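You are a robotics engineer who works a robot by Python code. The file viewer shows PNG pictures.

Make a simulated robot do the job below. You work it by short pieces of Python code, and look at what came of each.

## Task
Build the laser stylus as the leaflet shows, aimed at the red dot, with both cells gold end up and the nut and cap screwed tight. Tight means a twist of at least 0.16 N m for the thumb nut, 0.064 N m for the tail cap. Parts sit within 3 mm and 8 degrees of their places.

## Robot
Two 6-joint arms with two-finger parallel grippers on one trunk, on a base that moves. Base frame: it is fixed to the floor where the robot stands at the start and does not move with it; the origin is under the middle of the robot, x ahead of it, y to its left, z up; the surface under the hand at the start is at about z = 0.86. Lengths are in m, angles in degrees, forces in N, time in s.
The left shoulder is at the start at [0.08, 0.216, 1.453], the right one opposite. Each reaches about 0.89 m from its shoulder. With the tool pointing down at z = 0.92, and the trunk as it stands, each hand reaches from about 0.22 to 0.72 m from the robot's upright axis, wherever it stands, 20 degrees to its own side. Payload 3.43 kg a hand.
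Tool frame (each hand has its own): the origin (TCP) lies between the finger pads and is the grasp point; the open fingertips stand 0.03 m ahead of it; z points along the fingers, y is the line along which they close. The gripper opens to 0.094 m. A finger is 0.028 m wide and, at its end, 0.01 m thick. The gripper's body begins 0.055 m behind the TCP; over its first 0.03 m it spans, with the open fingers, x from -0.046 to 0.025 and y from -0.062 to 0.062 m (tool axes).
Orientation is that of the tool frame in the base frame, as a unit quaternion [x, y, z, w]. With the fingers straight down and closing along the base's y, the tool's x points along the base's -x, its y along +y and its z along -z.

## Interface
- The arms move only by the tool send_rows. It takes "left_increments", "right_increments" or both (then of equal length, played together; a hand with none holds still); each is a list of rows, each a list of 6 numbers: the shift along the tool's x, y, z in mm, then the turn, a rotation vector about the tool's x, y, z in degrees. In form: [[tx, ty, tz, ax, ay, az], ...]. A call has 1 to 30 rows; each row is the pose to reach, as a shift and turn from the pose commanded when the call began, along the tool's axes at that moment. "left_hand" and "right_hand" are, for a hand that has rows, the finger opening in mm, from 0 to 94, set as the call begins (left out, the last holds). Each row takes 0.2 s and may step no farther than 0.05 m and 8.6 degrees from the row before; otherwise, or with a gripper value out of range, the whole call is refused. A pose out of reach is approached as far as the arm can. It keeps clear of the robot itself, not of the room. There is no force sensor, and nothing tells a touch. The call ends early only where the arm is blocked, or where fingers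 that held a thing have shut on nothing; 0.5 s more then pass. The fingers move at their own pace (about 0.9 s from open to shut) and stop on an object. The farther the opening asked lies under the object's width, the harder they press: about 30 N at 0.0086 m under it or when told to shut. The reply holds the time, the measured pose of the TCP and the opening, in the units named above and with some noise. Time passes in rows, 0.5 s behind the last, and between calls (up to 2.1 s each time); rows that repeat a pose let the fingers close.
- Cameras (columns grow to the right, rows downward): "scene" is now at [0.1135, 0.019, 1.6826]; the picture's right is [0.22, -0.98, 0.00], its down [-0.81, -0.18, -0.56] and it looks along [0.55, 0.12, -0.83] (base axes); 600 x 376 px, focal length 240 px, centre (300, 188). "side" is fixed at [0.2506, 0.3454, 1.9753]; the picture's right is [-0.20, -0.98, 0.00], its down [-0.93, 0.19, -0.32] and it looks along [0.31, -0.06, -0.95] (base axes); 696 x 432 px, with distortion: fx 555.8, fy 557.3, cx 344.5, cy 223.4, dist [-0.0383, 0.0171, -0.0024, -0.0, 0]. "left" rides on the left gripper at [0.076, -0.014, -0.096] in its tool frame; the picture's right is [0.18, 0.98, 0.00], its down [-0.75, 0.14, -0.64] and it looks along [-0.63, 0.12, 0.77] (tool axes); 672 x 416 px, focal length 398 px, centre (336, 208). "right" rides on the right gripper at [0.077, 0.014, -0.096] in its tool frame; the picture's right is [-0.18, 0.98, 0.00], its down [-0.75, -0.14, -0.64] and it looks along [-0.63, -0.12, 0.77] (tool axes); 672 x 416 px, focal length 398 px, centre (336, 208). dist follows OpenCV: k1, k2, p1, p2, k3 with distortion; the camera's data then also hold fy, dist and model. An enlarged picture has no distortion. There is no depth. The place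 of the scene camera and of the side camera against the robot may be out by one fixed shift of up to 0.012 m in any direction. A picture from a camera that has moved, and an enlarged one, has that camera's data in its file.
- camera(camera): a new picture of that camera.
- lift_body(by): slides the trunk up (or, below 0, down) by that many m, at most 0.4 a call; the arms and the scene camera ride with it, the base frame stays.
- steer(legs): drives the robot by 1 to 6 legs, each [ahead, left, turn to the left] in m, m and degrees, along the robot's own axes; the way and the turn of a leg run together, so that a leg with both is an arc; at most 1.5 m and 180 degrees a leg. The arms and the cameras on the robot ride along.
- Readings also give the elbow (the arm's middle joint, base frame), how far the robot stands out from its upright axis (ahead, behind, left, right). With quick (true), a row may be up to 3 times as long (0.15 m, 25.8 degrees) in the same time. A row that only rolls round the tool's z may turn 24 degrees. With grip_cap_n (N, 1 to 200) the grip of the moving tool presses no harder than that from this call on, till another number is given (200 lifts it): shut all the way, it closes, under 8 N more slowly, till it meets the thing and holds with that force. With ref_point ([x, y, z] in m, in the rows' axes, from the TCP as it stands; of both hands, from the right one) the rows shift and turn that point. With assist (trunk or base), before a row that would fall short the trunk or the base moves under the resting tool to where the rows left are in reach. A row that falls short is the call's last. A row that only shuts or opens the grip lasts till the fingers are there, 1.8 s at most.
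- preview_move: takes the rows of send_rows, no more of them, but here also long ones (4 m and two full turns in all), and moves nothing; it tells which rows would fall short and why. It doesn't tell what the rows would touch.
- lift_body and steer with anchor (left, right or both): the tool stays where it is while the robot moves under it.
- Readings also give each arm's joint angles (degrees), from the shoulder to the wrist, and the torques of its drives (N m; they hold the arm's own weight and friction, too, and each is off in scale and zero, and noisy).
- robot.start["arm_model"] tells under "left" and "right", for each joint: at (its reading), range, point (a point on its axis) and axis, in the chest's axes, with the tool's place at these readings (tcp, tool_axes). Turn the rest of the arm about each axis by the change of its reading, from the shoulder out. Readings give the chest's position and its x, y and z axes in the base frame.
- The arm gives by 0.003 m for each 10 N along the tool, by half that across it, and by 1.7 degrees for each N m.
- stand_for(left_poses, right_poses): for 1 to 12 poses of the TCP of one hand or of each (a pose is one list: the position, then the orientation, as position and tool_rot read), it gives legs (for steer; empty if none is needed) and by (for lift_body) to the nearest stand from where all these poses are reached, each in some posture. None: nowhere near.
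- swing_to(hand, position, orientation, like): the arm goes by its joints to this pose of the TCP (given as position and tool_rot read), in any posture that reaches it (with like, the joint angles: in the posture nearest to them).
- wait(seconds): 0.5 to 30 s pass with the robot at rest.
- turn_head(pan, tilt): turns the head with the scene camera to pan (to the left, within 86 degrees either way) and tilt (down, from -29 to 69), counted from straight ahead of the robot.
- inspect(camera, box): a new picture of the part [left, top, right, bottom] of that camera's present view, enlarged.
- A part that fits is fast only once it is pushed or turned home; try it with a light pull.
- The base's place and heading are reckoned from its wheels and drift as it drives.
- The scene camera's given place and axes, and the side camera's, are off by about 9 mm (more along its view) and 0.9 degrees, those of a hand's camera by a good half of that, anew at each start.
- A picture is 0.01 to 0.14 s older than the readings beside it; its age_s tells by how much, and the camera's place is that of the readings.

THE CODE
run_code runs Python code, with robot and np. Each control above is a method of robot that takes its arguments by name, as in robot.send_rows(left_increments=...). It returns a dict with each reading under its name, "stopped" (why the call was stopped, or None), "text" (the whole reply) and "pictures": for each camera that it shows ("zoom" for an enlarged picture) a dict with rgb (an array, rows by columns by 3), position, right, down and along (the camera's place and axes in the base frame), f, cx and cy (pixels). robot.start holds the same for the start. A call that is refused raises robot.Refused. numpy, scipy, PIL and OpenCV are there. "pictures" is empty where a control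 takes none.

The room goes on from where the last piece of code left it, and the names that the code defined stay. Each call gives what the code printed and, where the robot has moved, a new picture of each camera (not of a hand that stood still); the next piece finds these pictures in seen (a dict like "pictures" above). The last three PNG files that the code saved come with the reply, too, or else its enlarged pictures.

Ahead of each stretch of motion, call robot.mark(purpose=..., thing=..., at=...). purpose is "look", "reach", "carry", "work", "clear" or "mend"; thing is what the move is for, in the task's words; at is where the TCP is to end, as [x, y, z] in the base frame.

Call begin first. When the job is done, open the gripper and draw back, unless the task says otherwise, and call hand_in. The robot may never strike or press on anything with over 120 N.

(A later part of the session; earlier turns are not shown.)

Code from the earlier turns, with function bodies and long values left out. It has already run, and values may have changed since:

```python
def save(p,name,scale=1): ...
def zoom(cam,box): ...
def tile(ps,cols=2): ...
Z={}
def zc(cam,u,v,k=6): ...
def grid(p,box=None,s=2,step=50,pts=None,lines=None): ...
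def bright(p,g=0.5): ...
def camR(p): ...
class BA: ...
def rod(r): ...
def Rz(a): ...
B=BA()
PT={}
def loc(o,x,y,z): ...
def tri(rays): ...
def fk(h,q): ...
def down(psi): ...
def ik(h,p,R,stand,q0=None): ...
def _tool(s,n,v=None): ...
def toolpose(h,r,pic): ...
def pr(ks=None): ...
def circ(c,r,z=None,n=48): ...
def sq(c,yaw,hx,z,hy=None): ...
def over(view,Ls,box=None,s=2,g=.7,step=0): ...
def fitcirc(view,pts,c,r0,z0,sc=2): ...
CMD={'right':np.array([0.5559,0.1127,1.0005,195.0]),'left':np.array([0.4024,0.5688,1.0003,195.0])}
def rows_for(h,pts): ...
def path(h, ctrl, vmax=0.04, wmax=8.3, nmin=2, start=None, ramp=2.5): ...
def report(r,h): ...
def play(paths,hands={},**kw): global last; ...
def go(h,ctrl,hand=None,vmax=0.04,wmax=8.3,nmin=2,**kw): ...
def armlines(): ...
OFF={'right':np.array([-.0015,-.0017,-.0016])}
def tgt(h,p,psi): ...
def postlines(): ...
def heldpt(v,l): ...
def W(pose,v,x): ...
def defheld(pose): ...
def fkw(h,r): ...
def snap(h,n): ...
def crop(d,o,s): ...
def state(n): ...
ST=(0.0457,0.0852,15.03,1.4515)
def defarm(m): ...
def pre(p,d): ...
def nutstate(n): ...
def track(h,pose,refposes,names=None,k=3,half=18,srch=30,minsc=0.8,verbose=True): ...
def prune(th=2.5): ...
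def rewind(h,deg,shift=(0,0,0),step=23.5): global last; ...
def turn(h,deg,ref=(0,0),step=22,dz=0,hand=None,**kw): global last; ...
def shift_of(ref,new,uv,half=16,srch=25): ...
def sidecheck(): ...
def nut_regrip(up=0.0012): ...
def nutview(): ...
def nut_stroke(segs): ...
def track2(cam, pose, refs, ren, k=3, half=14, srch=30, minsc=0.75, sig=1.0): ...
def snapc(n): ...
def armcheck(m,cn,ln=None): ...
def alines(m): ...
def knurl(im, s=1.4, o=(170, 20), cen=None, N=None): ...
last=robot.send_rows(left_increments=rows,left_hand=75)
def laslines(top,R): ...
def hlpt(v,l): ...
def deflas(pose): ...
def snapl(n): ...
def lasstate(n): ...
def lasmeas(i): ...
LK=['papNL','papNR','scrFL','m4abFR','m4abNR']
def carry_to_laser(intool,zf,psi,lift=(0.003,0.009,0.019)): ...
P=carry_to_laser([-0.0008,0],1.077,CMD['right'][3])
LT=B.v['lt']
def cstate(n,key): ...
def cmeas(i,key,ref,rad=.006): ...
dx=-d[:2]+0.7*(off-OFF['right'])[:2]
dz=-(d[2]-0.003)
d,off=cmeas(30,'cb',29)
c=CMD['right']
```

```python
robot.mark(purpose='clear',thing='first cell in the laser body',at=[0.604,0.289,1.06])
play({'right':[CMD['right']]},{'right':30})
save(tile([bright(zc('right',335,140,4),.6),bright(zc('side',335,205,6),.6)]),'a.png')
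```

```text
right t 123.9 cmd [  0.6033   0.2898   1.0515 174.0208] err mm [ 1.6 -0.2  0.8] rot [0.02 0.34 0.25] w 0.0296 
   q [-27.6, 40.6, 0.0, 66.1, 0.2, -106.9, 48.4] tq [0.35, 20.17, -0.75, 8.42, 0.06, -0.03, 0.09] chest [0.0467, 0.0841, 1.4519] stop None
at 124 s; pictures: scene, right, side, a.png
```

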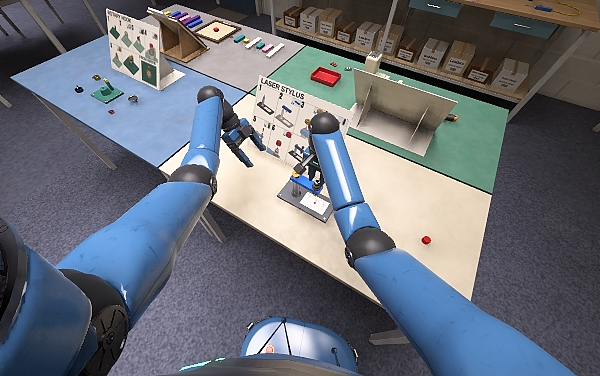

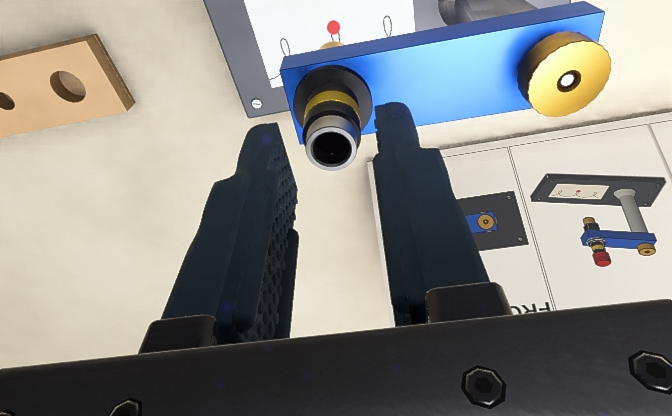

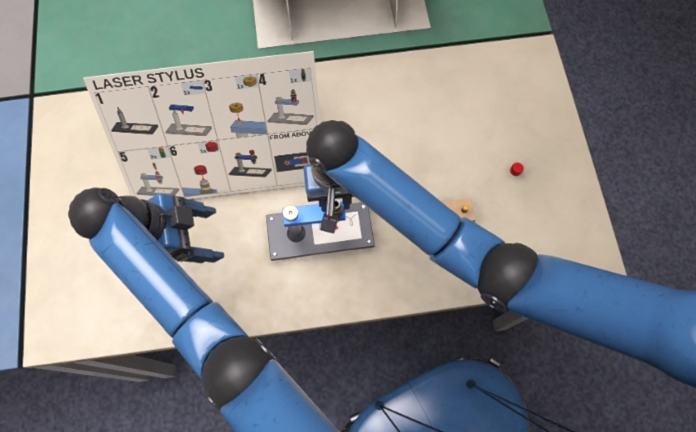

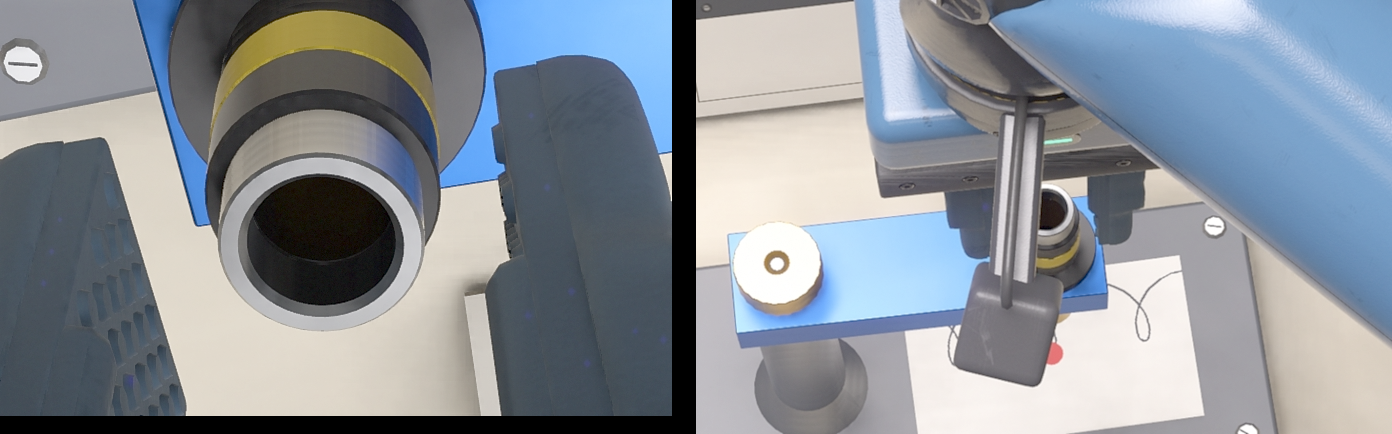

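```python
C2=B.X('c2b'); c=CMD['right']; psi=c[3]; OFF['right']=np.array([0.0004,-0.0002,-0.0005])
T=tgt('right',C2+[0,0,0.0208],psi)
P=path('right',[c+[0,0,0.016,0],[0.61,0.17,1.045,psi],T+[0,0.006,0.06,0],T+[0,0,0.016,0]])
tx=robot.preview_move(right_increments=rows_for('right',P+[T]))['text']; print(np.array(P),tx); assert 'every row' in tx
P=[c+[0,0,0.005,0]]+P
robot.mark(purpose='reach',thing='second cell',at=[float(C2[0]),float(C2[1]),0.913])
play({'right':P})
snap('right','r31'); track2('right','r31',['r26'],{'c2b':'c2b','cap':'cap'},k=3,half=30,srch=40,minsc=.7); B.solve(); prune()
pt,Rt=B.tool('r31'); off=pt-CMD['right'][:3]; ct=Rt.T@(B.X('c2b')-pt); print('off',off*1000,'cell in tool',ct*1000)
assert abs(ct[1])<0.006
T=np.r_[B.X('c2b')+[0,0,0.0208]-(0.75*OFF['right']+0.25*off),psi]
go('right',[T+[0,0,0.01,0],T],vmax=0.007,hand=24)
snap('right','r32'); track2('right','r32',['r31','r26'],{'c2b':'c2b','cap':'cap'},k=3,half=30,srch=40,minsc=.7); B.solve(); prune()
pt,Rt=B.tool('r32'); ct=Rt.T@(B.X('c2b')-pt); print('off',(pt-CMD['right'][:3])*1000,'cell in tool',ct*1000)
za=zc('right',335,160,4)
if abs(ct[1])<0.0011: play({'right':[CMD['right']]},{'right':0})
save(tile([bright(za,.7),bright(zc('right',335,160,4),.7)]),'a.png')
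```

```text
[[  0.6039   0.2787   1.0603 174.0208]
 [  0.6057   0.2478   1.0592 174.0208]
 [  0.6073   0.2096   1.0519 174.0208]
 [  0.6064   0.1724   1.0409 174.0208]
 [  0.6032   0.1361   1.0274 174.0208]
 [  0.5982   0.1008   1.0118 174.0208]
 [  0.5926   0.067    0.9937 174.0208]
 [  0.5877   0.0367   0.9699 174.0208]
 [  0.5851   0.0193   0.9445 174.0208]
 [  0.5847   0.0152   0.9296 174.0208]] every row is in reach
right t 126.6 cmd [  0.5847   0.0152   0.9296 174.0208] err mm [-3.2 -0.3  0.5] rot [0.02 0.34 0.13] w 0.0296 
   q [-1.2, 10.6, 0.0, 91.9, 0.1, -102.7, 22.0] tq [0.89, 11.81, -1.22, 8.72, -0.11, -0.13, 0.06] chest [0.0468, 0.0841, 1.4519] stop None
right cam [0.5825 0.0143 0.9303] [-5.84  0.33 -0.08] read [0.5815 0.0149 0.9301] [-5.84  0.34 -0.02]
right {'cap': (0.96, [3.9, 3.1])}
cost 174.6424599695831 n 1392 446
  left l20 m4bhFR [-0.9419 -1.5821]
  left l29 scrFL [-0.9582 -2.0389]
off [-3.1803 -0.8129  0.4722] cell in tool [-3.7656  1.0461 37.7307]
right t 127.7 cmd [  0.5857   0.0154   0.9134 174.0208] err mm [ 0.6 -0.5 -0.2] rot [0.02 0.34 0.25] w 0.0235 
   q [-1.0, 11.0, 0.0, 88.3, 0.1, -99.5, 21.8] tq [0.1, 11.45, -1.06, 8.51, 0.03, -0.01, 0.1] chest [0.0468, 0.084, 1.4519] stop None
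right cam [0.5865 0.0147 0.9134] [-5.75  0.37  0.03] read [0.5863 0.0149 0.9132] [-5.73  0.34 -0.02]
right {'cap': (0.96, [10.5, 5.2]), 'c2b': (0.75, [1.2, 2.6])}
cost 186.07755071271671 n 1402 452
  left l20 m4bhFR [-0.9553 -1.5876]
  left l29 scrFL [-0.96   -2.0477]
  right r32 cap [-1.7381 -1.3174]
off [-0.0299 -0.9522  0.0655] cell in tool [ 0.4704  0.1885 21.3401]
right t 128.7 cmd [  0.5857   0.0154   0.9134 174.0208] err mm [ 0.7 -0.9  0.9] rot [ 0.34 -0.13  0.25] w 0.0109 
   q [-0.9, 10.7, 0.0, 88.8, 0.2, -99.3, 21.7] tq [0.97, 11.93, -0.75, 8.29, 0.08, -0.04, 0.13] chest [0.0467, 0.084, 1.4519] stop None
at 129 s; pictures: scene, right, side, a.png
```

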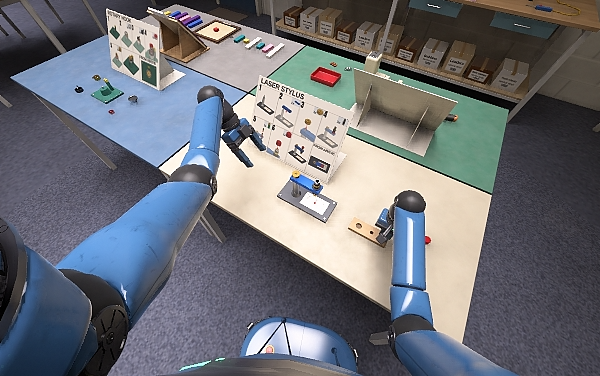

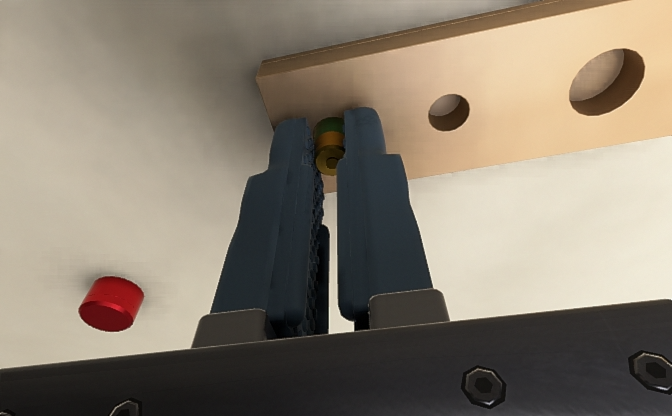

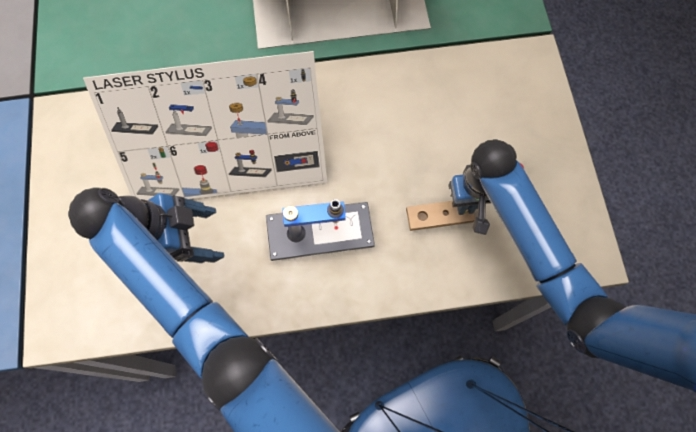

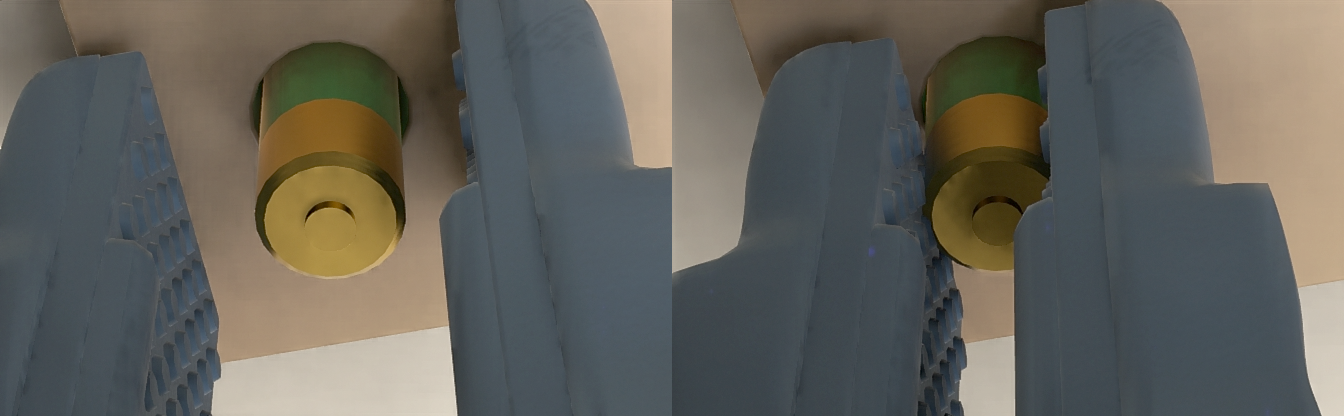

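```python
OFF['right']=np.array([0.0004,-0.0008,0])
P=carry_to_laser([0.0008,0],1.077,CMD['right'][3]); LT=B.v['lt']
robot.mark(purpose='carry',thing='second cell into the laser body',at=[float(LT[0]),float(LT[1]),1.051])
play({'right':P})
snap('right','r33'); snapl('l33'); Z['r33']=zc('right',335,140,4); Z['l33']=zc('left',315,250,6)
save(grid(bright(Z['r33'],.7)),'a.png'); save(grid(bright(Z['l33'],.7)),'b.png')
```

```text
wrist -114.4
every row is in reach
right t 132.1 cmd [  0.6045   0.2895   1.077  174.0208] err mm [ 0.3 -0.8 -0.1] rot [0.01 0.11 0.25] w 0.0109 
   q [-27.5, 41.7, 0.0, 68.5, 0.1, -110.4, 48.4] tq [0.7, 20.03, -0.88, 8.04, -0.03, -0.01, 0.14] chest [0.0467, 0.084, 1.4519] stop None
right cam [0.6059 0.289  1.0771] [-5.8   0.17 -0.14] read [0.6048 0.2887 1.0769] [-5.73  0.11 -0.01]
at 132 s; pictures: scene, right, side, a.png, b.png
```

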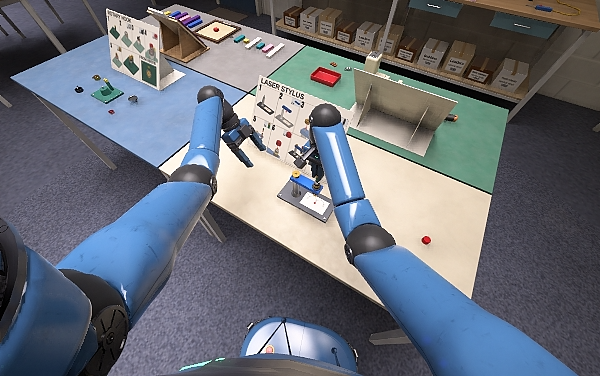

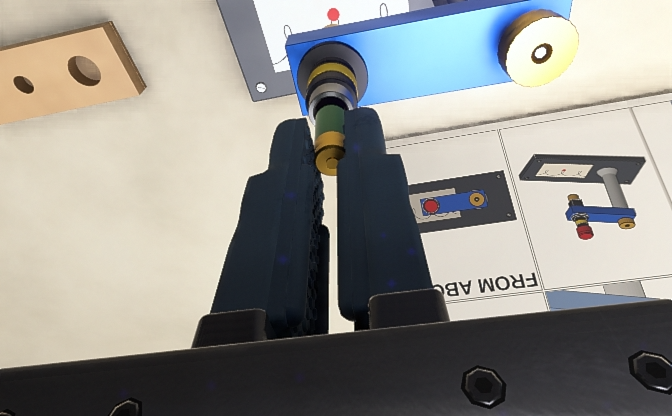

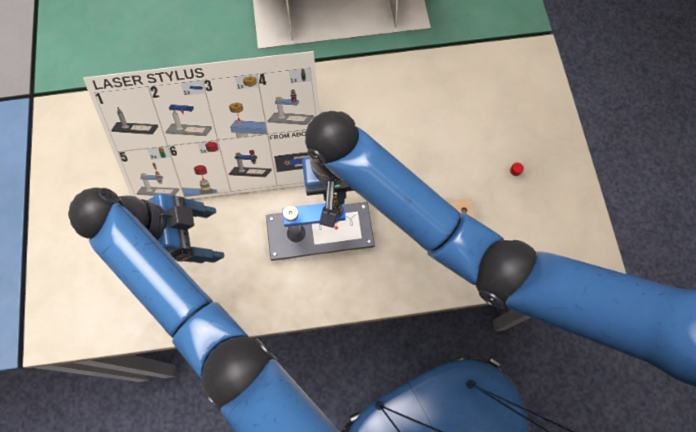

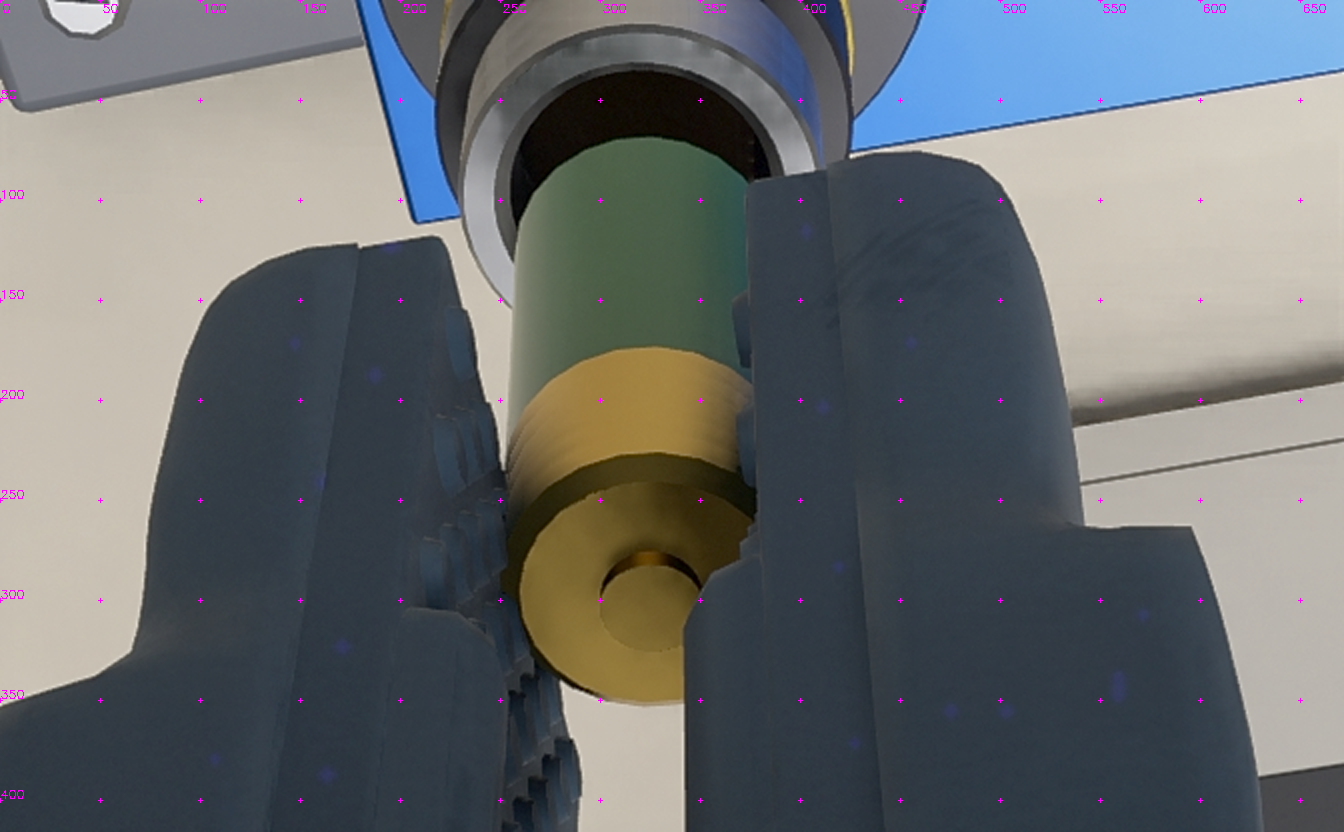

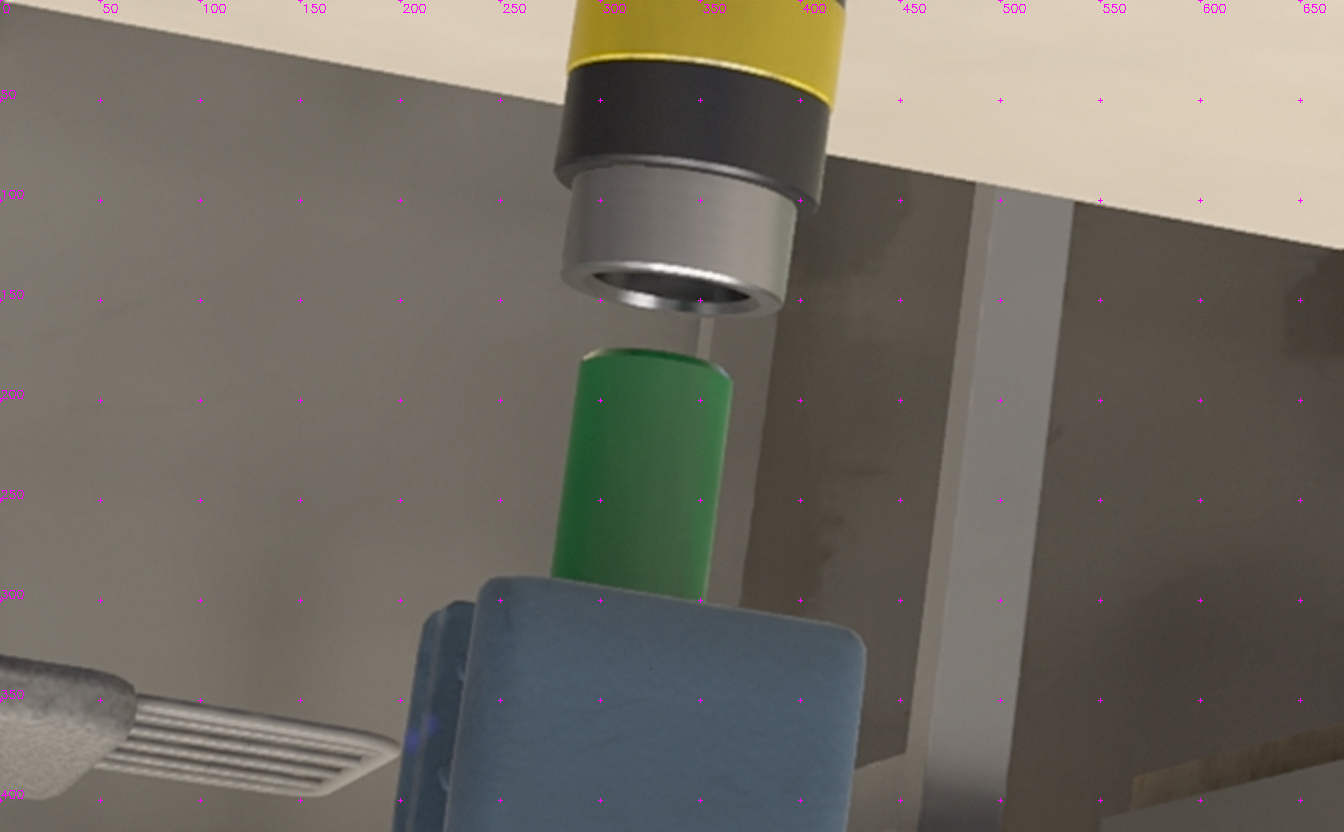

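```python
B.par('cb2',[0.001,0,0.05]); PT['r33cb2']=lambda v:W('r33',v,v['cb2'])
B.add(('right','tool',Z['r33']),dict(cb2=(648,251)),2,1.2); B.add(('right','r33',Z['r33']),dict(lt=(639,194)),2,1.5)
B.add(('left','l33',Z['l33']),dict(r33cb2=(656.5,372),lt=(673,289)),2,.7)
track2('right','r33',['r29'],{k:k for k in ['stud','dot','papFR','scrFR','m4atFL']},k=2,half=9,srch=20,sig=.7)
LK=['papNL','papNR','m4abFR','m4abNR']
track2('left','l33',['l20'],{k:k for k in LK},k=4.5,half=10,srch=15)
B.solve(); prune(); pr(['cb2','lt']); d,off=cstate('r33','cb2')
dx=-d[:2]+0.6*(off-OFF['right'])[:2]; dz=-(d[2]-0.0025); c=CMD['right']; print(dx,dz)
go('right',[c+np.r_[dx,dz*.4,0],c+np.r_[dx,dz,0]],vmax=0.004)
d,off=cmeas(34,'cb2',33)
if np.hypot(*d[:2])<0.0008:
    c=CMD['right']; tot=d[2]+B.v['cb2'][2]-0.030-0.0018
    go('right',[c+np.r_[-d[:2]*.8,-0.001,0],c+np.r_[-d[:2]*.8,-0.006,0]],vmax=0.002)
    if last['right_position'][2]-CMD['right'][2]<0.0018 and last['right_joint torques'][3]>7.3:
        go('right',[c+np.r_[-d[:2]*.8,-tot,0]],vmax=0.004)
    save(tile([bright(zc('right',335,140,4),.7),bright(zc('left',315,235,6),.7)]),'b.png')
```

```text
right {'m4atFL': (0.99, [-1.1, 4.2]), 'scrFR': (0.92, [-0.7, 2.6]), 'papFR': (0.99, [-0.9, 2.4]), 'dot': (0.93, [-1.0, 2.7]), 'stud': (0.96, [-2.3, 3.6])}
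left {'papNR': (1.0, [-0.2, -0.0]), 'papNL': (0.99, [-0.2, 0.2]), 'm4abNR': (0.99, [-0.5, 0.3]), 'm4abFR': (1.0, [-1.0, 0.2])}
cost 190.84313577690853 n 1440 467
  left l20 m4bhFR [-0.9132 -1.5626]
  left l29 scrFL [-0.9908 -2.0546]
  right r32 cap [-1.7418 -1.3068]
cb2 [ 0.0011 -0.0002  0.0507] [0.0002 0.0001 0.0004]
lt [0.6041 0.2887 1.0195] [0.0001 0.0001 0.0003]
cb2 - laser top [-0.4489  0.4858  6.7814] off [ 0.4099 -0.1679 -0.1139]
[ 0.0005 -0.0001] -0.004281383206383662
right t 133.0 cmd [  0.605    0.2894   1.0727 174.0208] err mm [ 0.6 -0.2 -0.9] rot [0.01 0.11 0.25] w 0.0109 
   q [-27.5, 41.5, 0.0, 68.1, 0.1, -109.7, 48.3] tq [0.51, 19.72, -0.94, 8.85, 0.02, -0.1, 0.16] chest [0.0468, 0.0842, 1.4519] stop None
right cam [0.6058 0.2885 1.0726] [-5.73  0.17 -0.12] read [0.6056 0.2892 1.0718] [-5.73  0.11 -0.01]
right {'stud': (0.98, [-2.3, 2.8]), 'dot': (0.88, [-0.9, 2.3]), 'papFR': (0.98, [-0.4, 2.1]), 'scrFR': (0.96, [-0.1, 2.3]), 'm4atFL': (0.99, [-0.2, 3.9])}
left {'papNR': (0.99, [-0.3, 0.4]), 'papNL': (0.99, [-0.5, 1.1]), 'm4abNR': (1.0, [-0.9, 1.0]), 'm4abFR': (0.99, [-1.4, 0.8])}
left {}
cost 193.19869165131712 n 1470 479
  left l29 scrFL [-0.9838 -2.0547]
  right r32 cap [-1.7337 -1.2905]
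cb2 - laser top [-0.2329  0.3278  2.1363] off [ 0.1749 -0.2633 -0.4949]
right t 134.3 cmd [  0.6052   0.2891   1.0667 174.0208] err mm [ 0.7 -0.8 -1.4] rot [-0.11  0.12  0.25] w 0.0109 
   q [-27.4, 41.4, 0.0, 67.2, 0.1, -108.7, 48.2] tq [0.7, 19.97, -0.89, 8.45, -0.03, 0.01, 0.13] chest [0.0467, 0.0841, 1.4519] stop None
right t 135.8 cmd [  0.6052   0.2891   1.0518 174.0208] err mm [1.1 1.  0.7] rot [-0.11  0.12  0.25] w 0.0109 
   q [-27.5, 40.9, 0.0, 65.6, 0.1, -106.7, 48.3] tq [0.55, 19.65, -0.8, 8.66, 0.03, -0.05, 0.11] chest [0.0468, 0.084, 1.4519] stop None
at 136 s; pictures: scene, right, side, a.png, b.png
```

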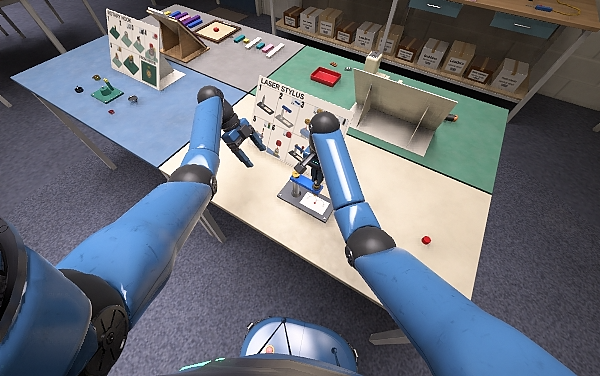

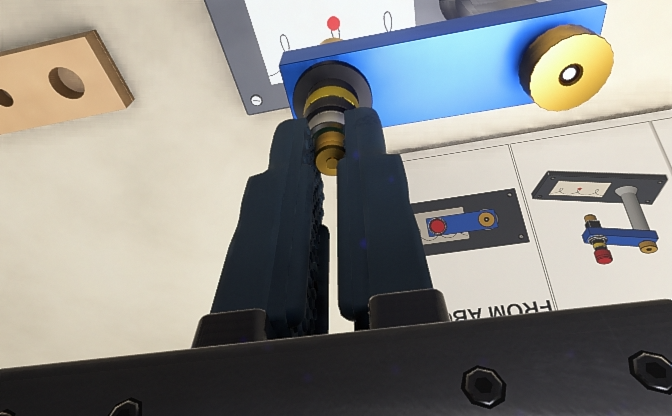

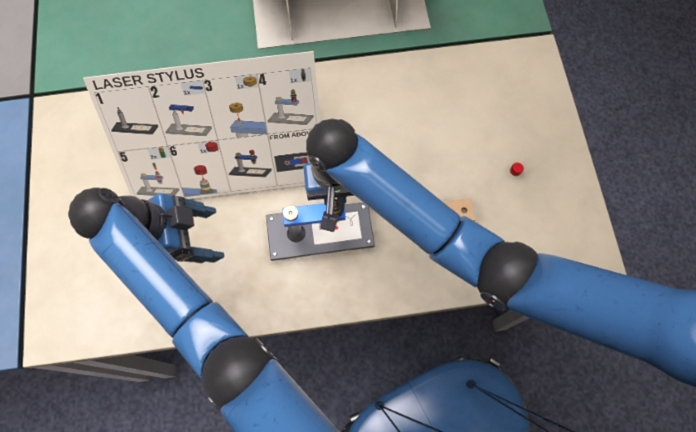

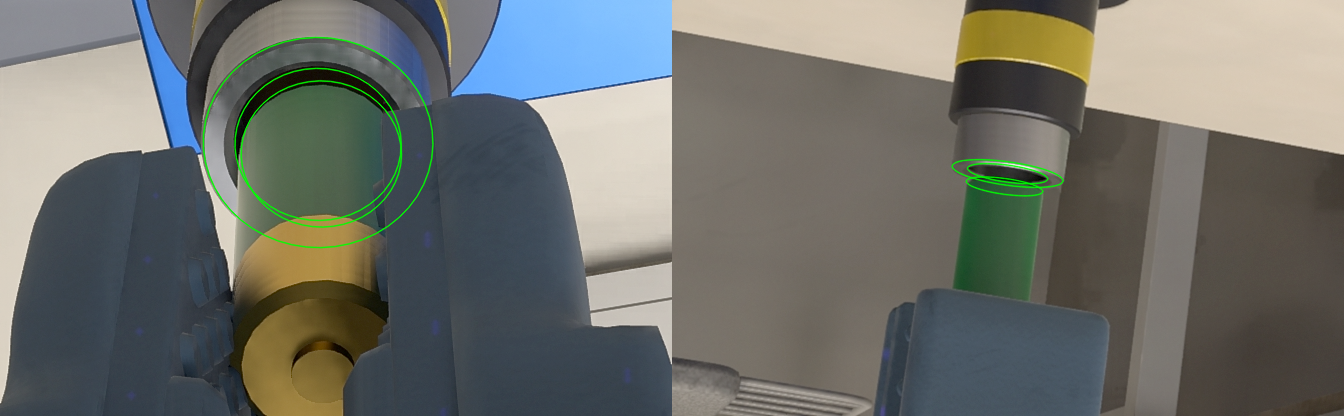

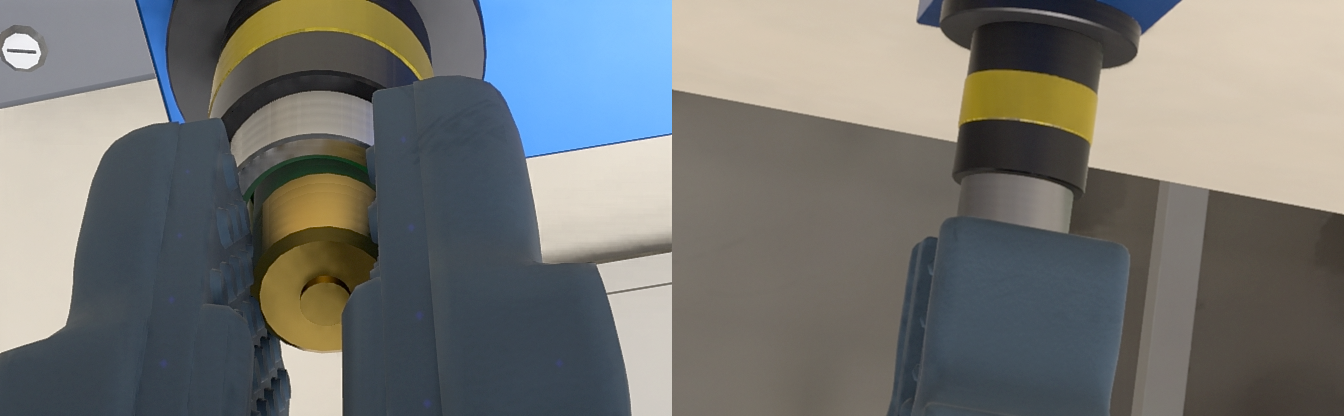

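```python
robot.mark(purpose='clear',thing='second cell in the laser body',at=[0.604,0.289,1.06])
play({'right':[CMD['right']]},{'right':30})
save(tile([bright(zc('right',335,140,4),.7),bright(zc('left',315,235,6),.7)]),'a.png')
```

```text
right t 136.6 cmd [  0.6052   0.2891   1.0518 174.0208] err mm [1.3 1.3 0.3] rot [-0.11  0.12  0.25] w 0.0294 
   q [-27.5, 40.9, 0.0, 65.4, 0.1, -106.6, 48.3] tq [0.63, 19.91, -0.8, 8.14, 0.09, -0.03, 0.1] chest [0.0468, 0.0841, 1.4519] stop None
at 137 s; pictures: scene, right, side, a.png
```

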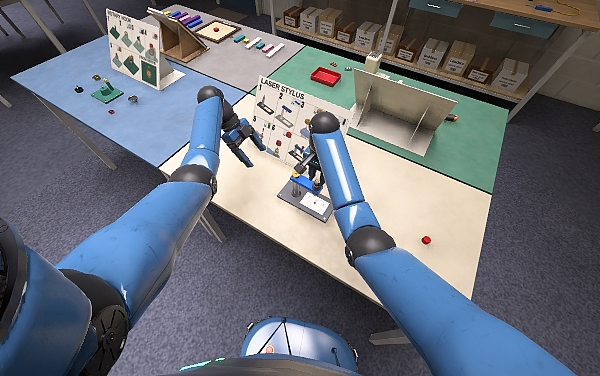

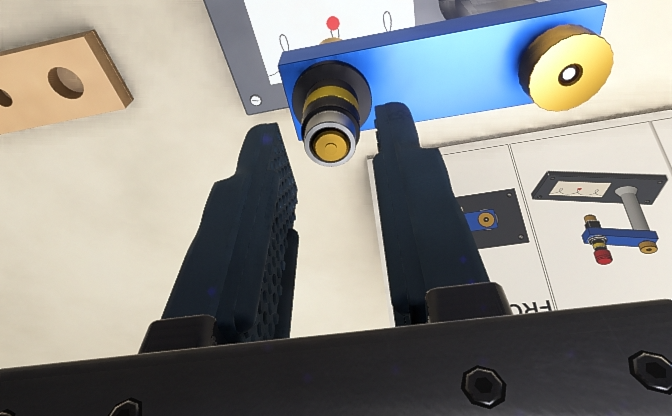

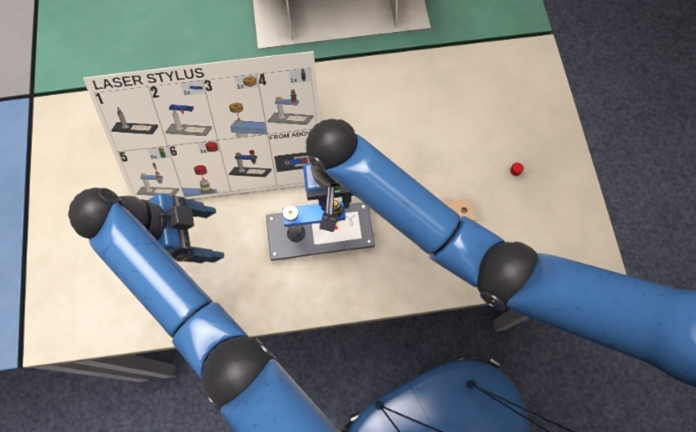

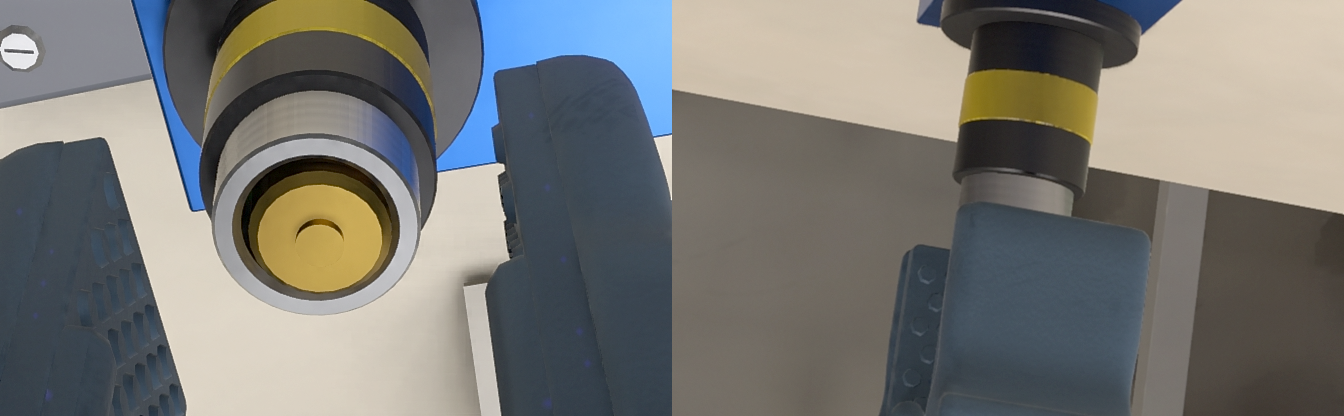

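```python
CP=B.v['cap']; c=CMD['right']; psi=280; OFF['right']=np.array([0.0,-0.0008,-0.0005])
T=tgt('right',[CP[0],CP[1],0.8925],psi)
P=[c+[0,0,0.005,0]]; P+=path('right',[c+[0,0,0.02,2],[0.625,0.12,1.04,218],T+[0,0.008,0.07,-4],T+[0,0,0.022,0]],start=P[0])
tx=robot.preview_move(right_increments=rows_for('right',P+[T]))['text']; print(np.array(P),tx); assert 'every row' in tx
robot.mark(purpose='reach',thing='tail cap',at=[float(CP[0]),float(CP[1]),0.8925])
play({'right':P},{'right':48})
snap('right','r35'); snapl('l35'); snapc('c35')
Z['r35']=zc('right',335,140,3); Z['l35']=zc('left',315,235,6); Z['s35']=zc('side',315,222)
save(grid(bright(Z['r35'],.7)),'a.png'); save(grid(bright(Z['l35'],.7)),'b.png'); save(grid(Z['s35'],box=[130,50,560,250],s=3),'c.png')
```

```text
[[  0.6052   0.2891   1.0568 174.0208]
 [  0.6062   0.2806   1.0632 177.1987]
 [  0.6089   0.2571   1.0635 183.659 ]
 [  0.6126   0.2257   1.0596 191.7343]
 [  0.6164   0.1933   1.0537 199.8097]
 [  0.6203   0.1606   1.0466 207.885 ]
 [  0.6242   0.1278   1.0386 215.9603]
 [  0.6282   0.0948   1.0299 224.0357]
 [  0.6323   0.0618   1.0204 232.111 ]
 [  0.6364   0.0286   1.0104 240.1864]
 [  0.6405  -0.0046   0.9998 248.2617]
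 [  0.6446  -0.0376   0.9878 256.3371]
 [  0.6485  -0.0701   0.973  264.4124]
 [  0.6522  -0.1014   0.9529 272.4821]
 [  0.6544  -0.1217   0.9296 278.1658]
 [  0.6548  -0.1269   0.915  280.    ]] every row is in reach
right t 140.4 cmd [  0.6548  -0.1269   0.915  280.    ] err mm [ 1.6  0.9 -0.4] rot [-0.25  0.06 -0.18] w 0.0476 
   q [17.8, 19.8, 0.0, 76.2, -0.2, -96.0, -102.8] tq [0.23, 14.35, -1.07, 8.89, 0.0, 0.03, 0.12] chest [0.0467, 0.0841, 1.4519] stop None
right cam [ 0.6568 -0.1269  0.9161] [99.97  0.13  0.06] read [ 0.6564 -0.126   0.9146] [99.82  0.24  0.1 ]
at 140 s; pictures: scene, right, side, a.png, b.png, c.png
```

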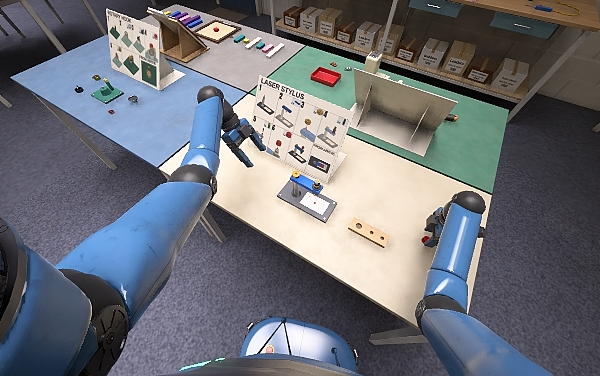

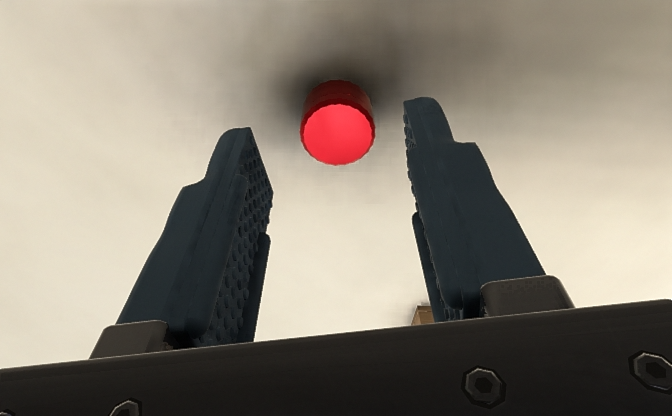

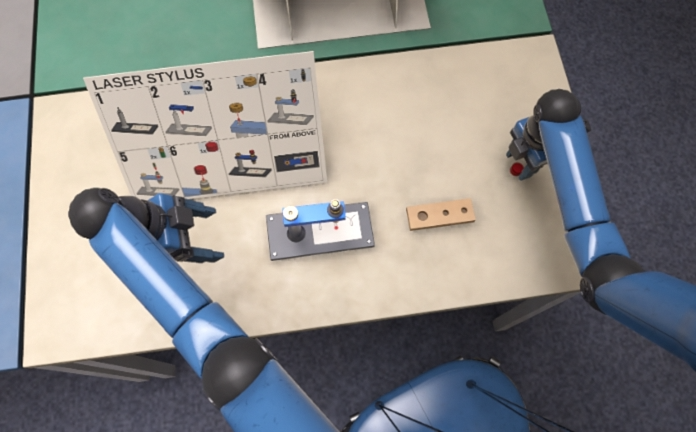

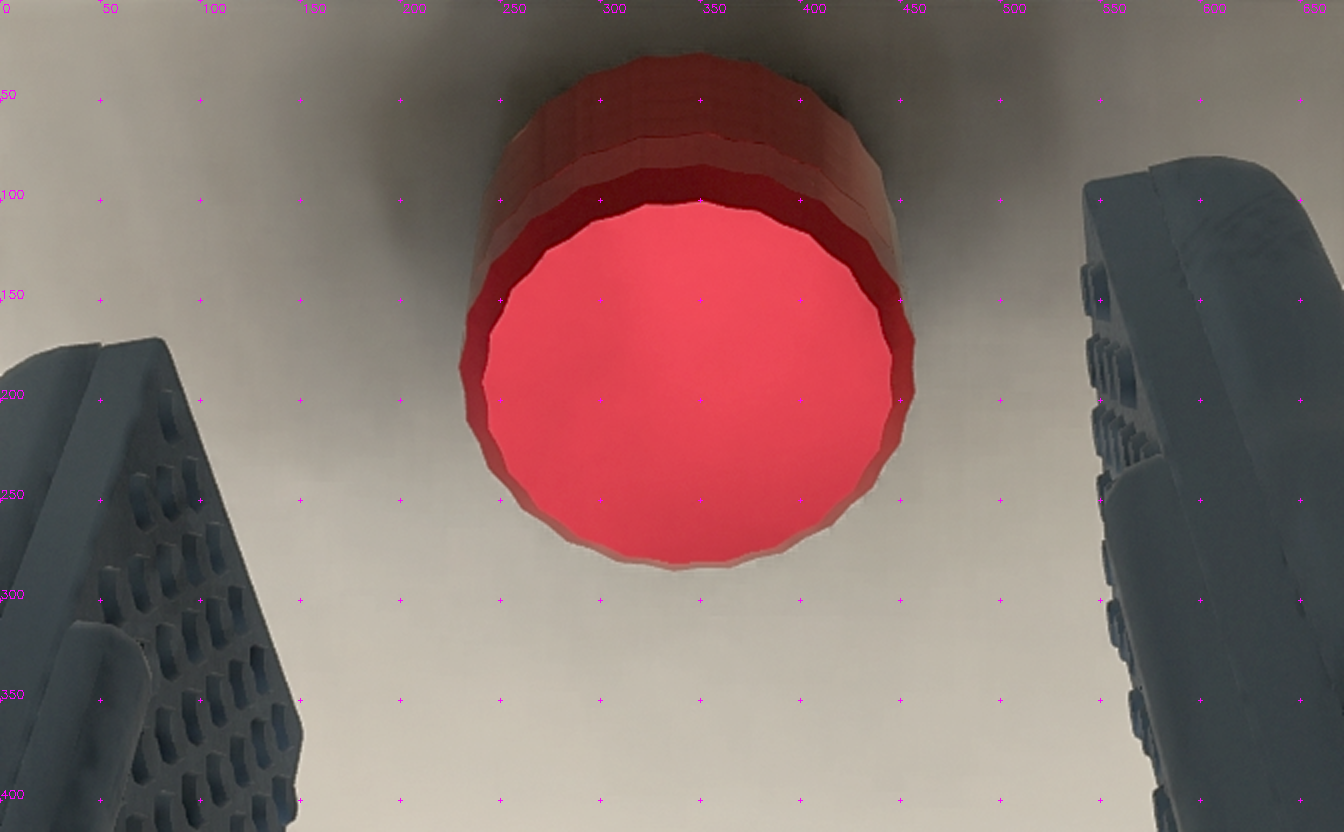

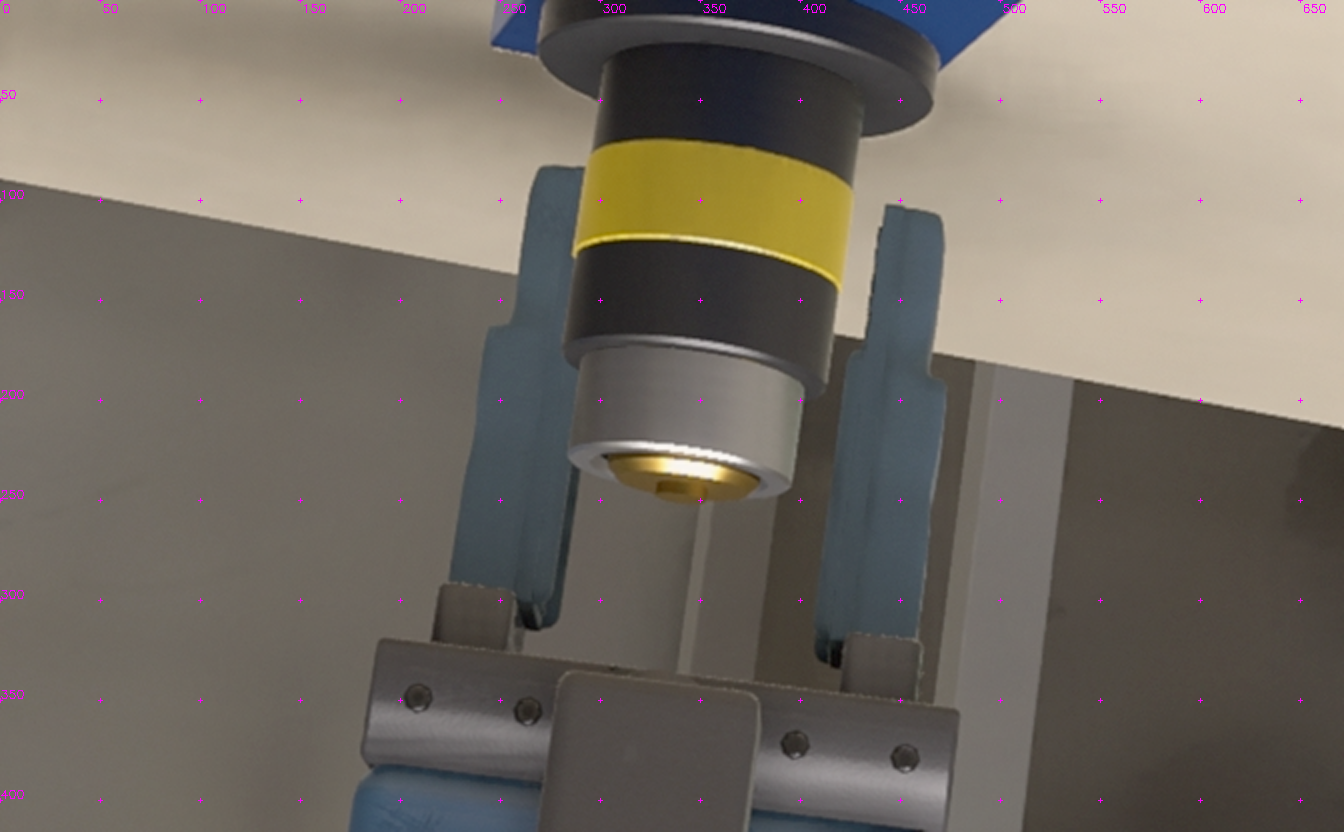

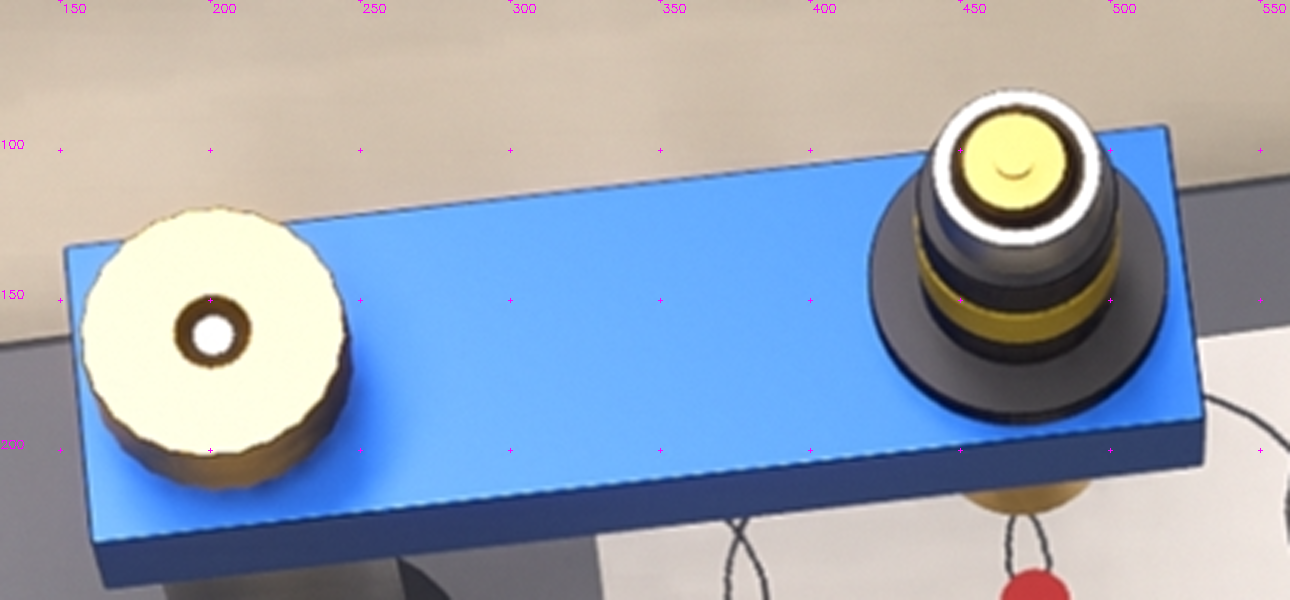

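```python
B.add(('right','r35',Z['r35']),dict(cap=(688,389)),2,1)
B.par('lt2',B.v['lt']); B.add(('left','l35',Z['l35']),dict(lt2=(680,471)),2,.7); B.add(('side',None,Z['s35']),crop(dict(lt2=(1017,167)),(130,50),3),1,.5)
track2('left','l35',['l20'],{k:k for k in LK},k=4.5,half=10,srch=15)
B.solve(); prune(); pr(['cap','lt2'])
pt,Rt=B.tool('r35'); off=pt-CMD['right'][:3]; CP=B.v['cap']; print('off',off*1000,'cap in tool',Rt.T@(CP-pt)*1000)
T=np.r_[np.r_[CP[:2],0.8925]-(0.65*OFF['right']+0.35*off),psi]
go('right',[T+[0,0,0.012,0],T],vmax=0.008,hand=40)
snap('right','r36'); track2('right','r36',['r35'],{'cap':'cap'},k=1.5,half=62,srch=25,minsc=.6); B.solve(); prune()
pt,Rt=B.tool('r36'); ct=Rt.T@(CP-pt); print('off',(pt-CMD['right'][:3])*1000,'cap in tool',ct*1000)
if np.abs(ct[:2]).max()<0.002: play({'right':[CMD['right']]},{'right':0})
Z['r36']=zc('right',335,160,3); save(grid(bright(Z['r36'],.7)),'a.png')
```

```text
left {'papNR': (0.99, [0.1, 0.3]), 'papNL': (0.99, [0.0, 0.8]), 'm4abNR': (0.99, [-0.2, 0.7]), 'm4abFR': (1.0, [-1.0, 1.0])}
cost 194.12460304656008 n 1502 500
  left l29 scrFL [-0.9835 -2.0555]
  right r32 cap [-1.7027 -1.2391]
cap [ 0.6548 -0.1275  0.8757] [0.0002 0.0002 0.0004]
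lt2 [0.6047 0.2885 1.0197] [0.0002 0.0002 0.0004]
off [1.6775 0.1544 0.2109] cap in tool [ 0.3802  1.7279 39.5052]
right t 141.7 cmd [  0.6542  -0.1271   0.8928 280.    ] err mm [ 1.1 -1.8  0.2] rot [-0.18  0.15 -0.18] w 0.0397 
   q [18.0, 19.8, 0.0, 72.1, -0.2, -92.0, -102.9] tq [0.67, 14.98, -1.16, 8.7, 0.0, -0.02, 0.18] chest [0.0467, 0.0839, 1.4519] stop None
right cam [ 0.6543 -0.1283  0.893 ] [99.89  0.15  0.11] read [ 0.6553 -0.1289  0.893 ] [99.82  0.15  0.18]
right {'cap': (0.77, [0.2, -1.2])}
cost 194.23593947542912 n 1510 506
  left l29 scrFL [-0.9832 -2.0558]
  right r32 cap [-1.7092 -1.2554]
off [ 0.687  -1.4008  0.3204] cap in tool [-0.9823 -0.1046 17.3591]
right t 142.5 cmd [  0.6542  -0.1271   0.8928 280.    ] err mm [ 0.1 -1.3  1.1] rot [-0.25  0.06 -0.18] w 0.0259 
   q [18.0, 19.7, 0.0, 72.3, -0.2, -92.1, -102.9] tq [0.77, 14.84, -1.0, 8.29, 0.09, 0.03, 0.08] chest [0.0461, 0.0835, 1.4508] stop None
at 143 s; pictures: scene, right, side, a.png
```

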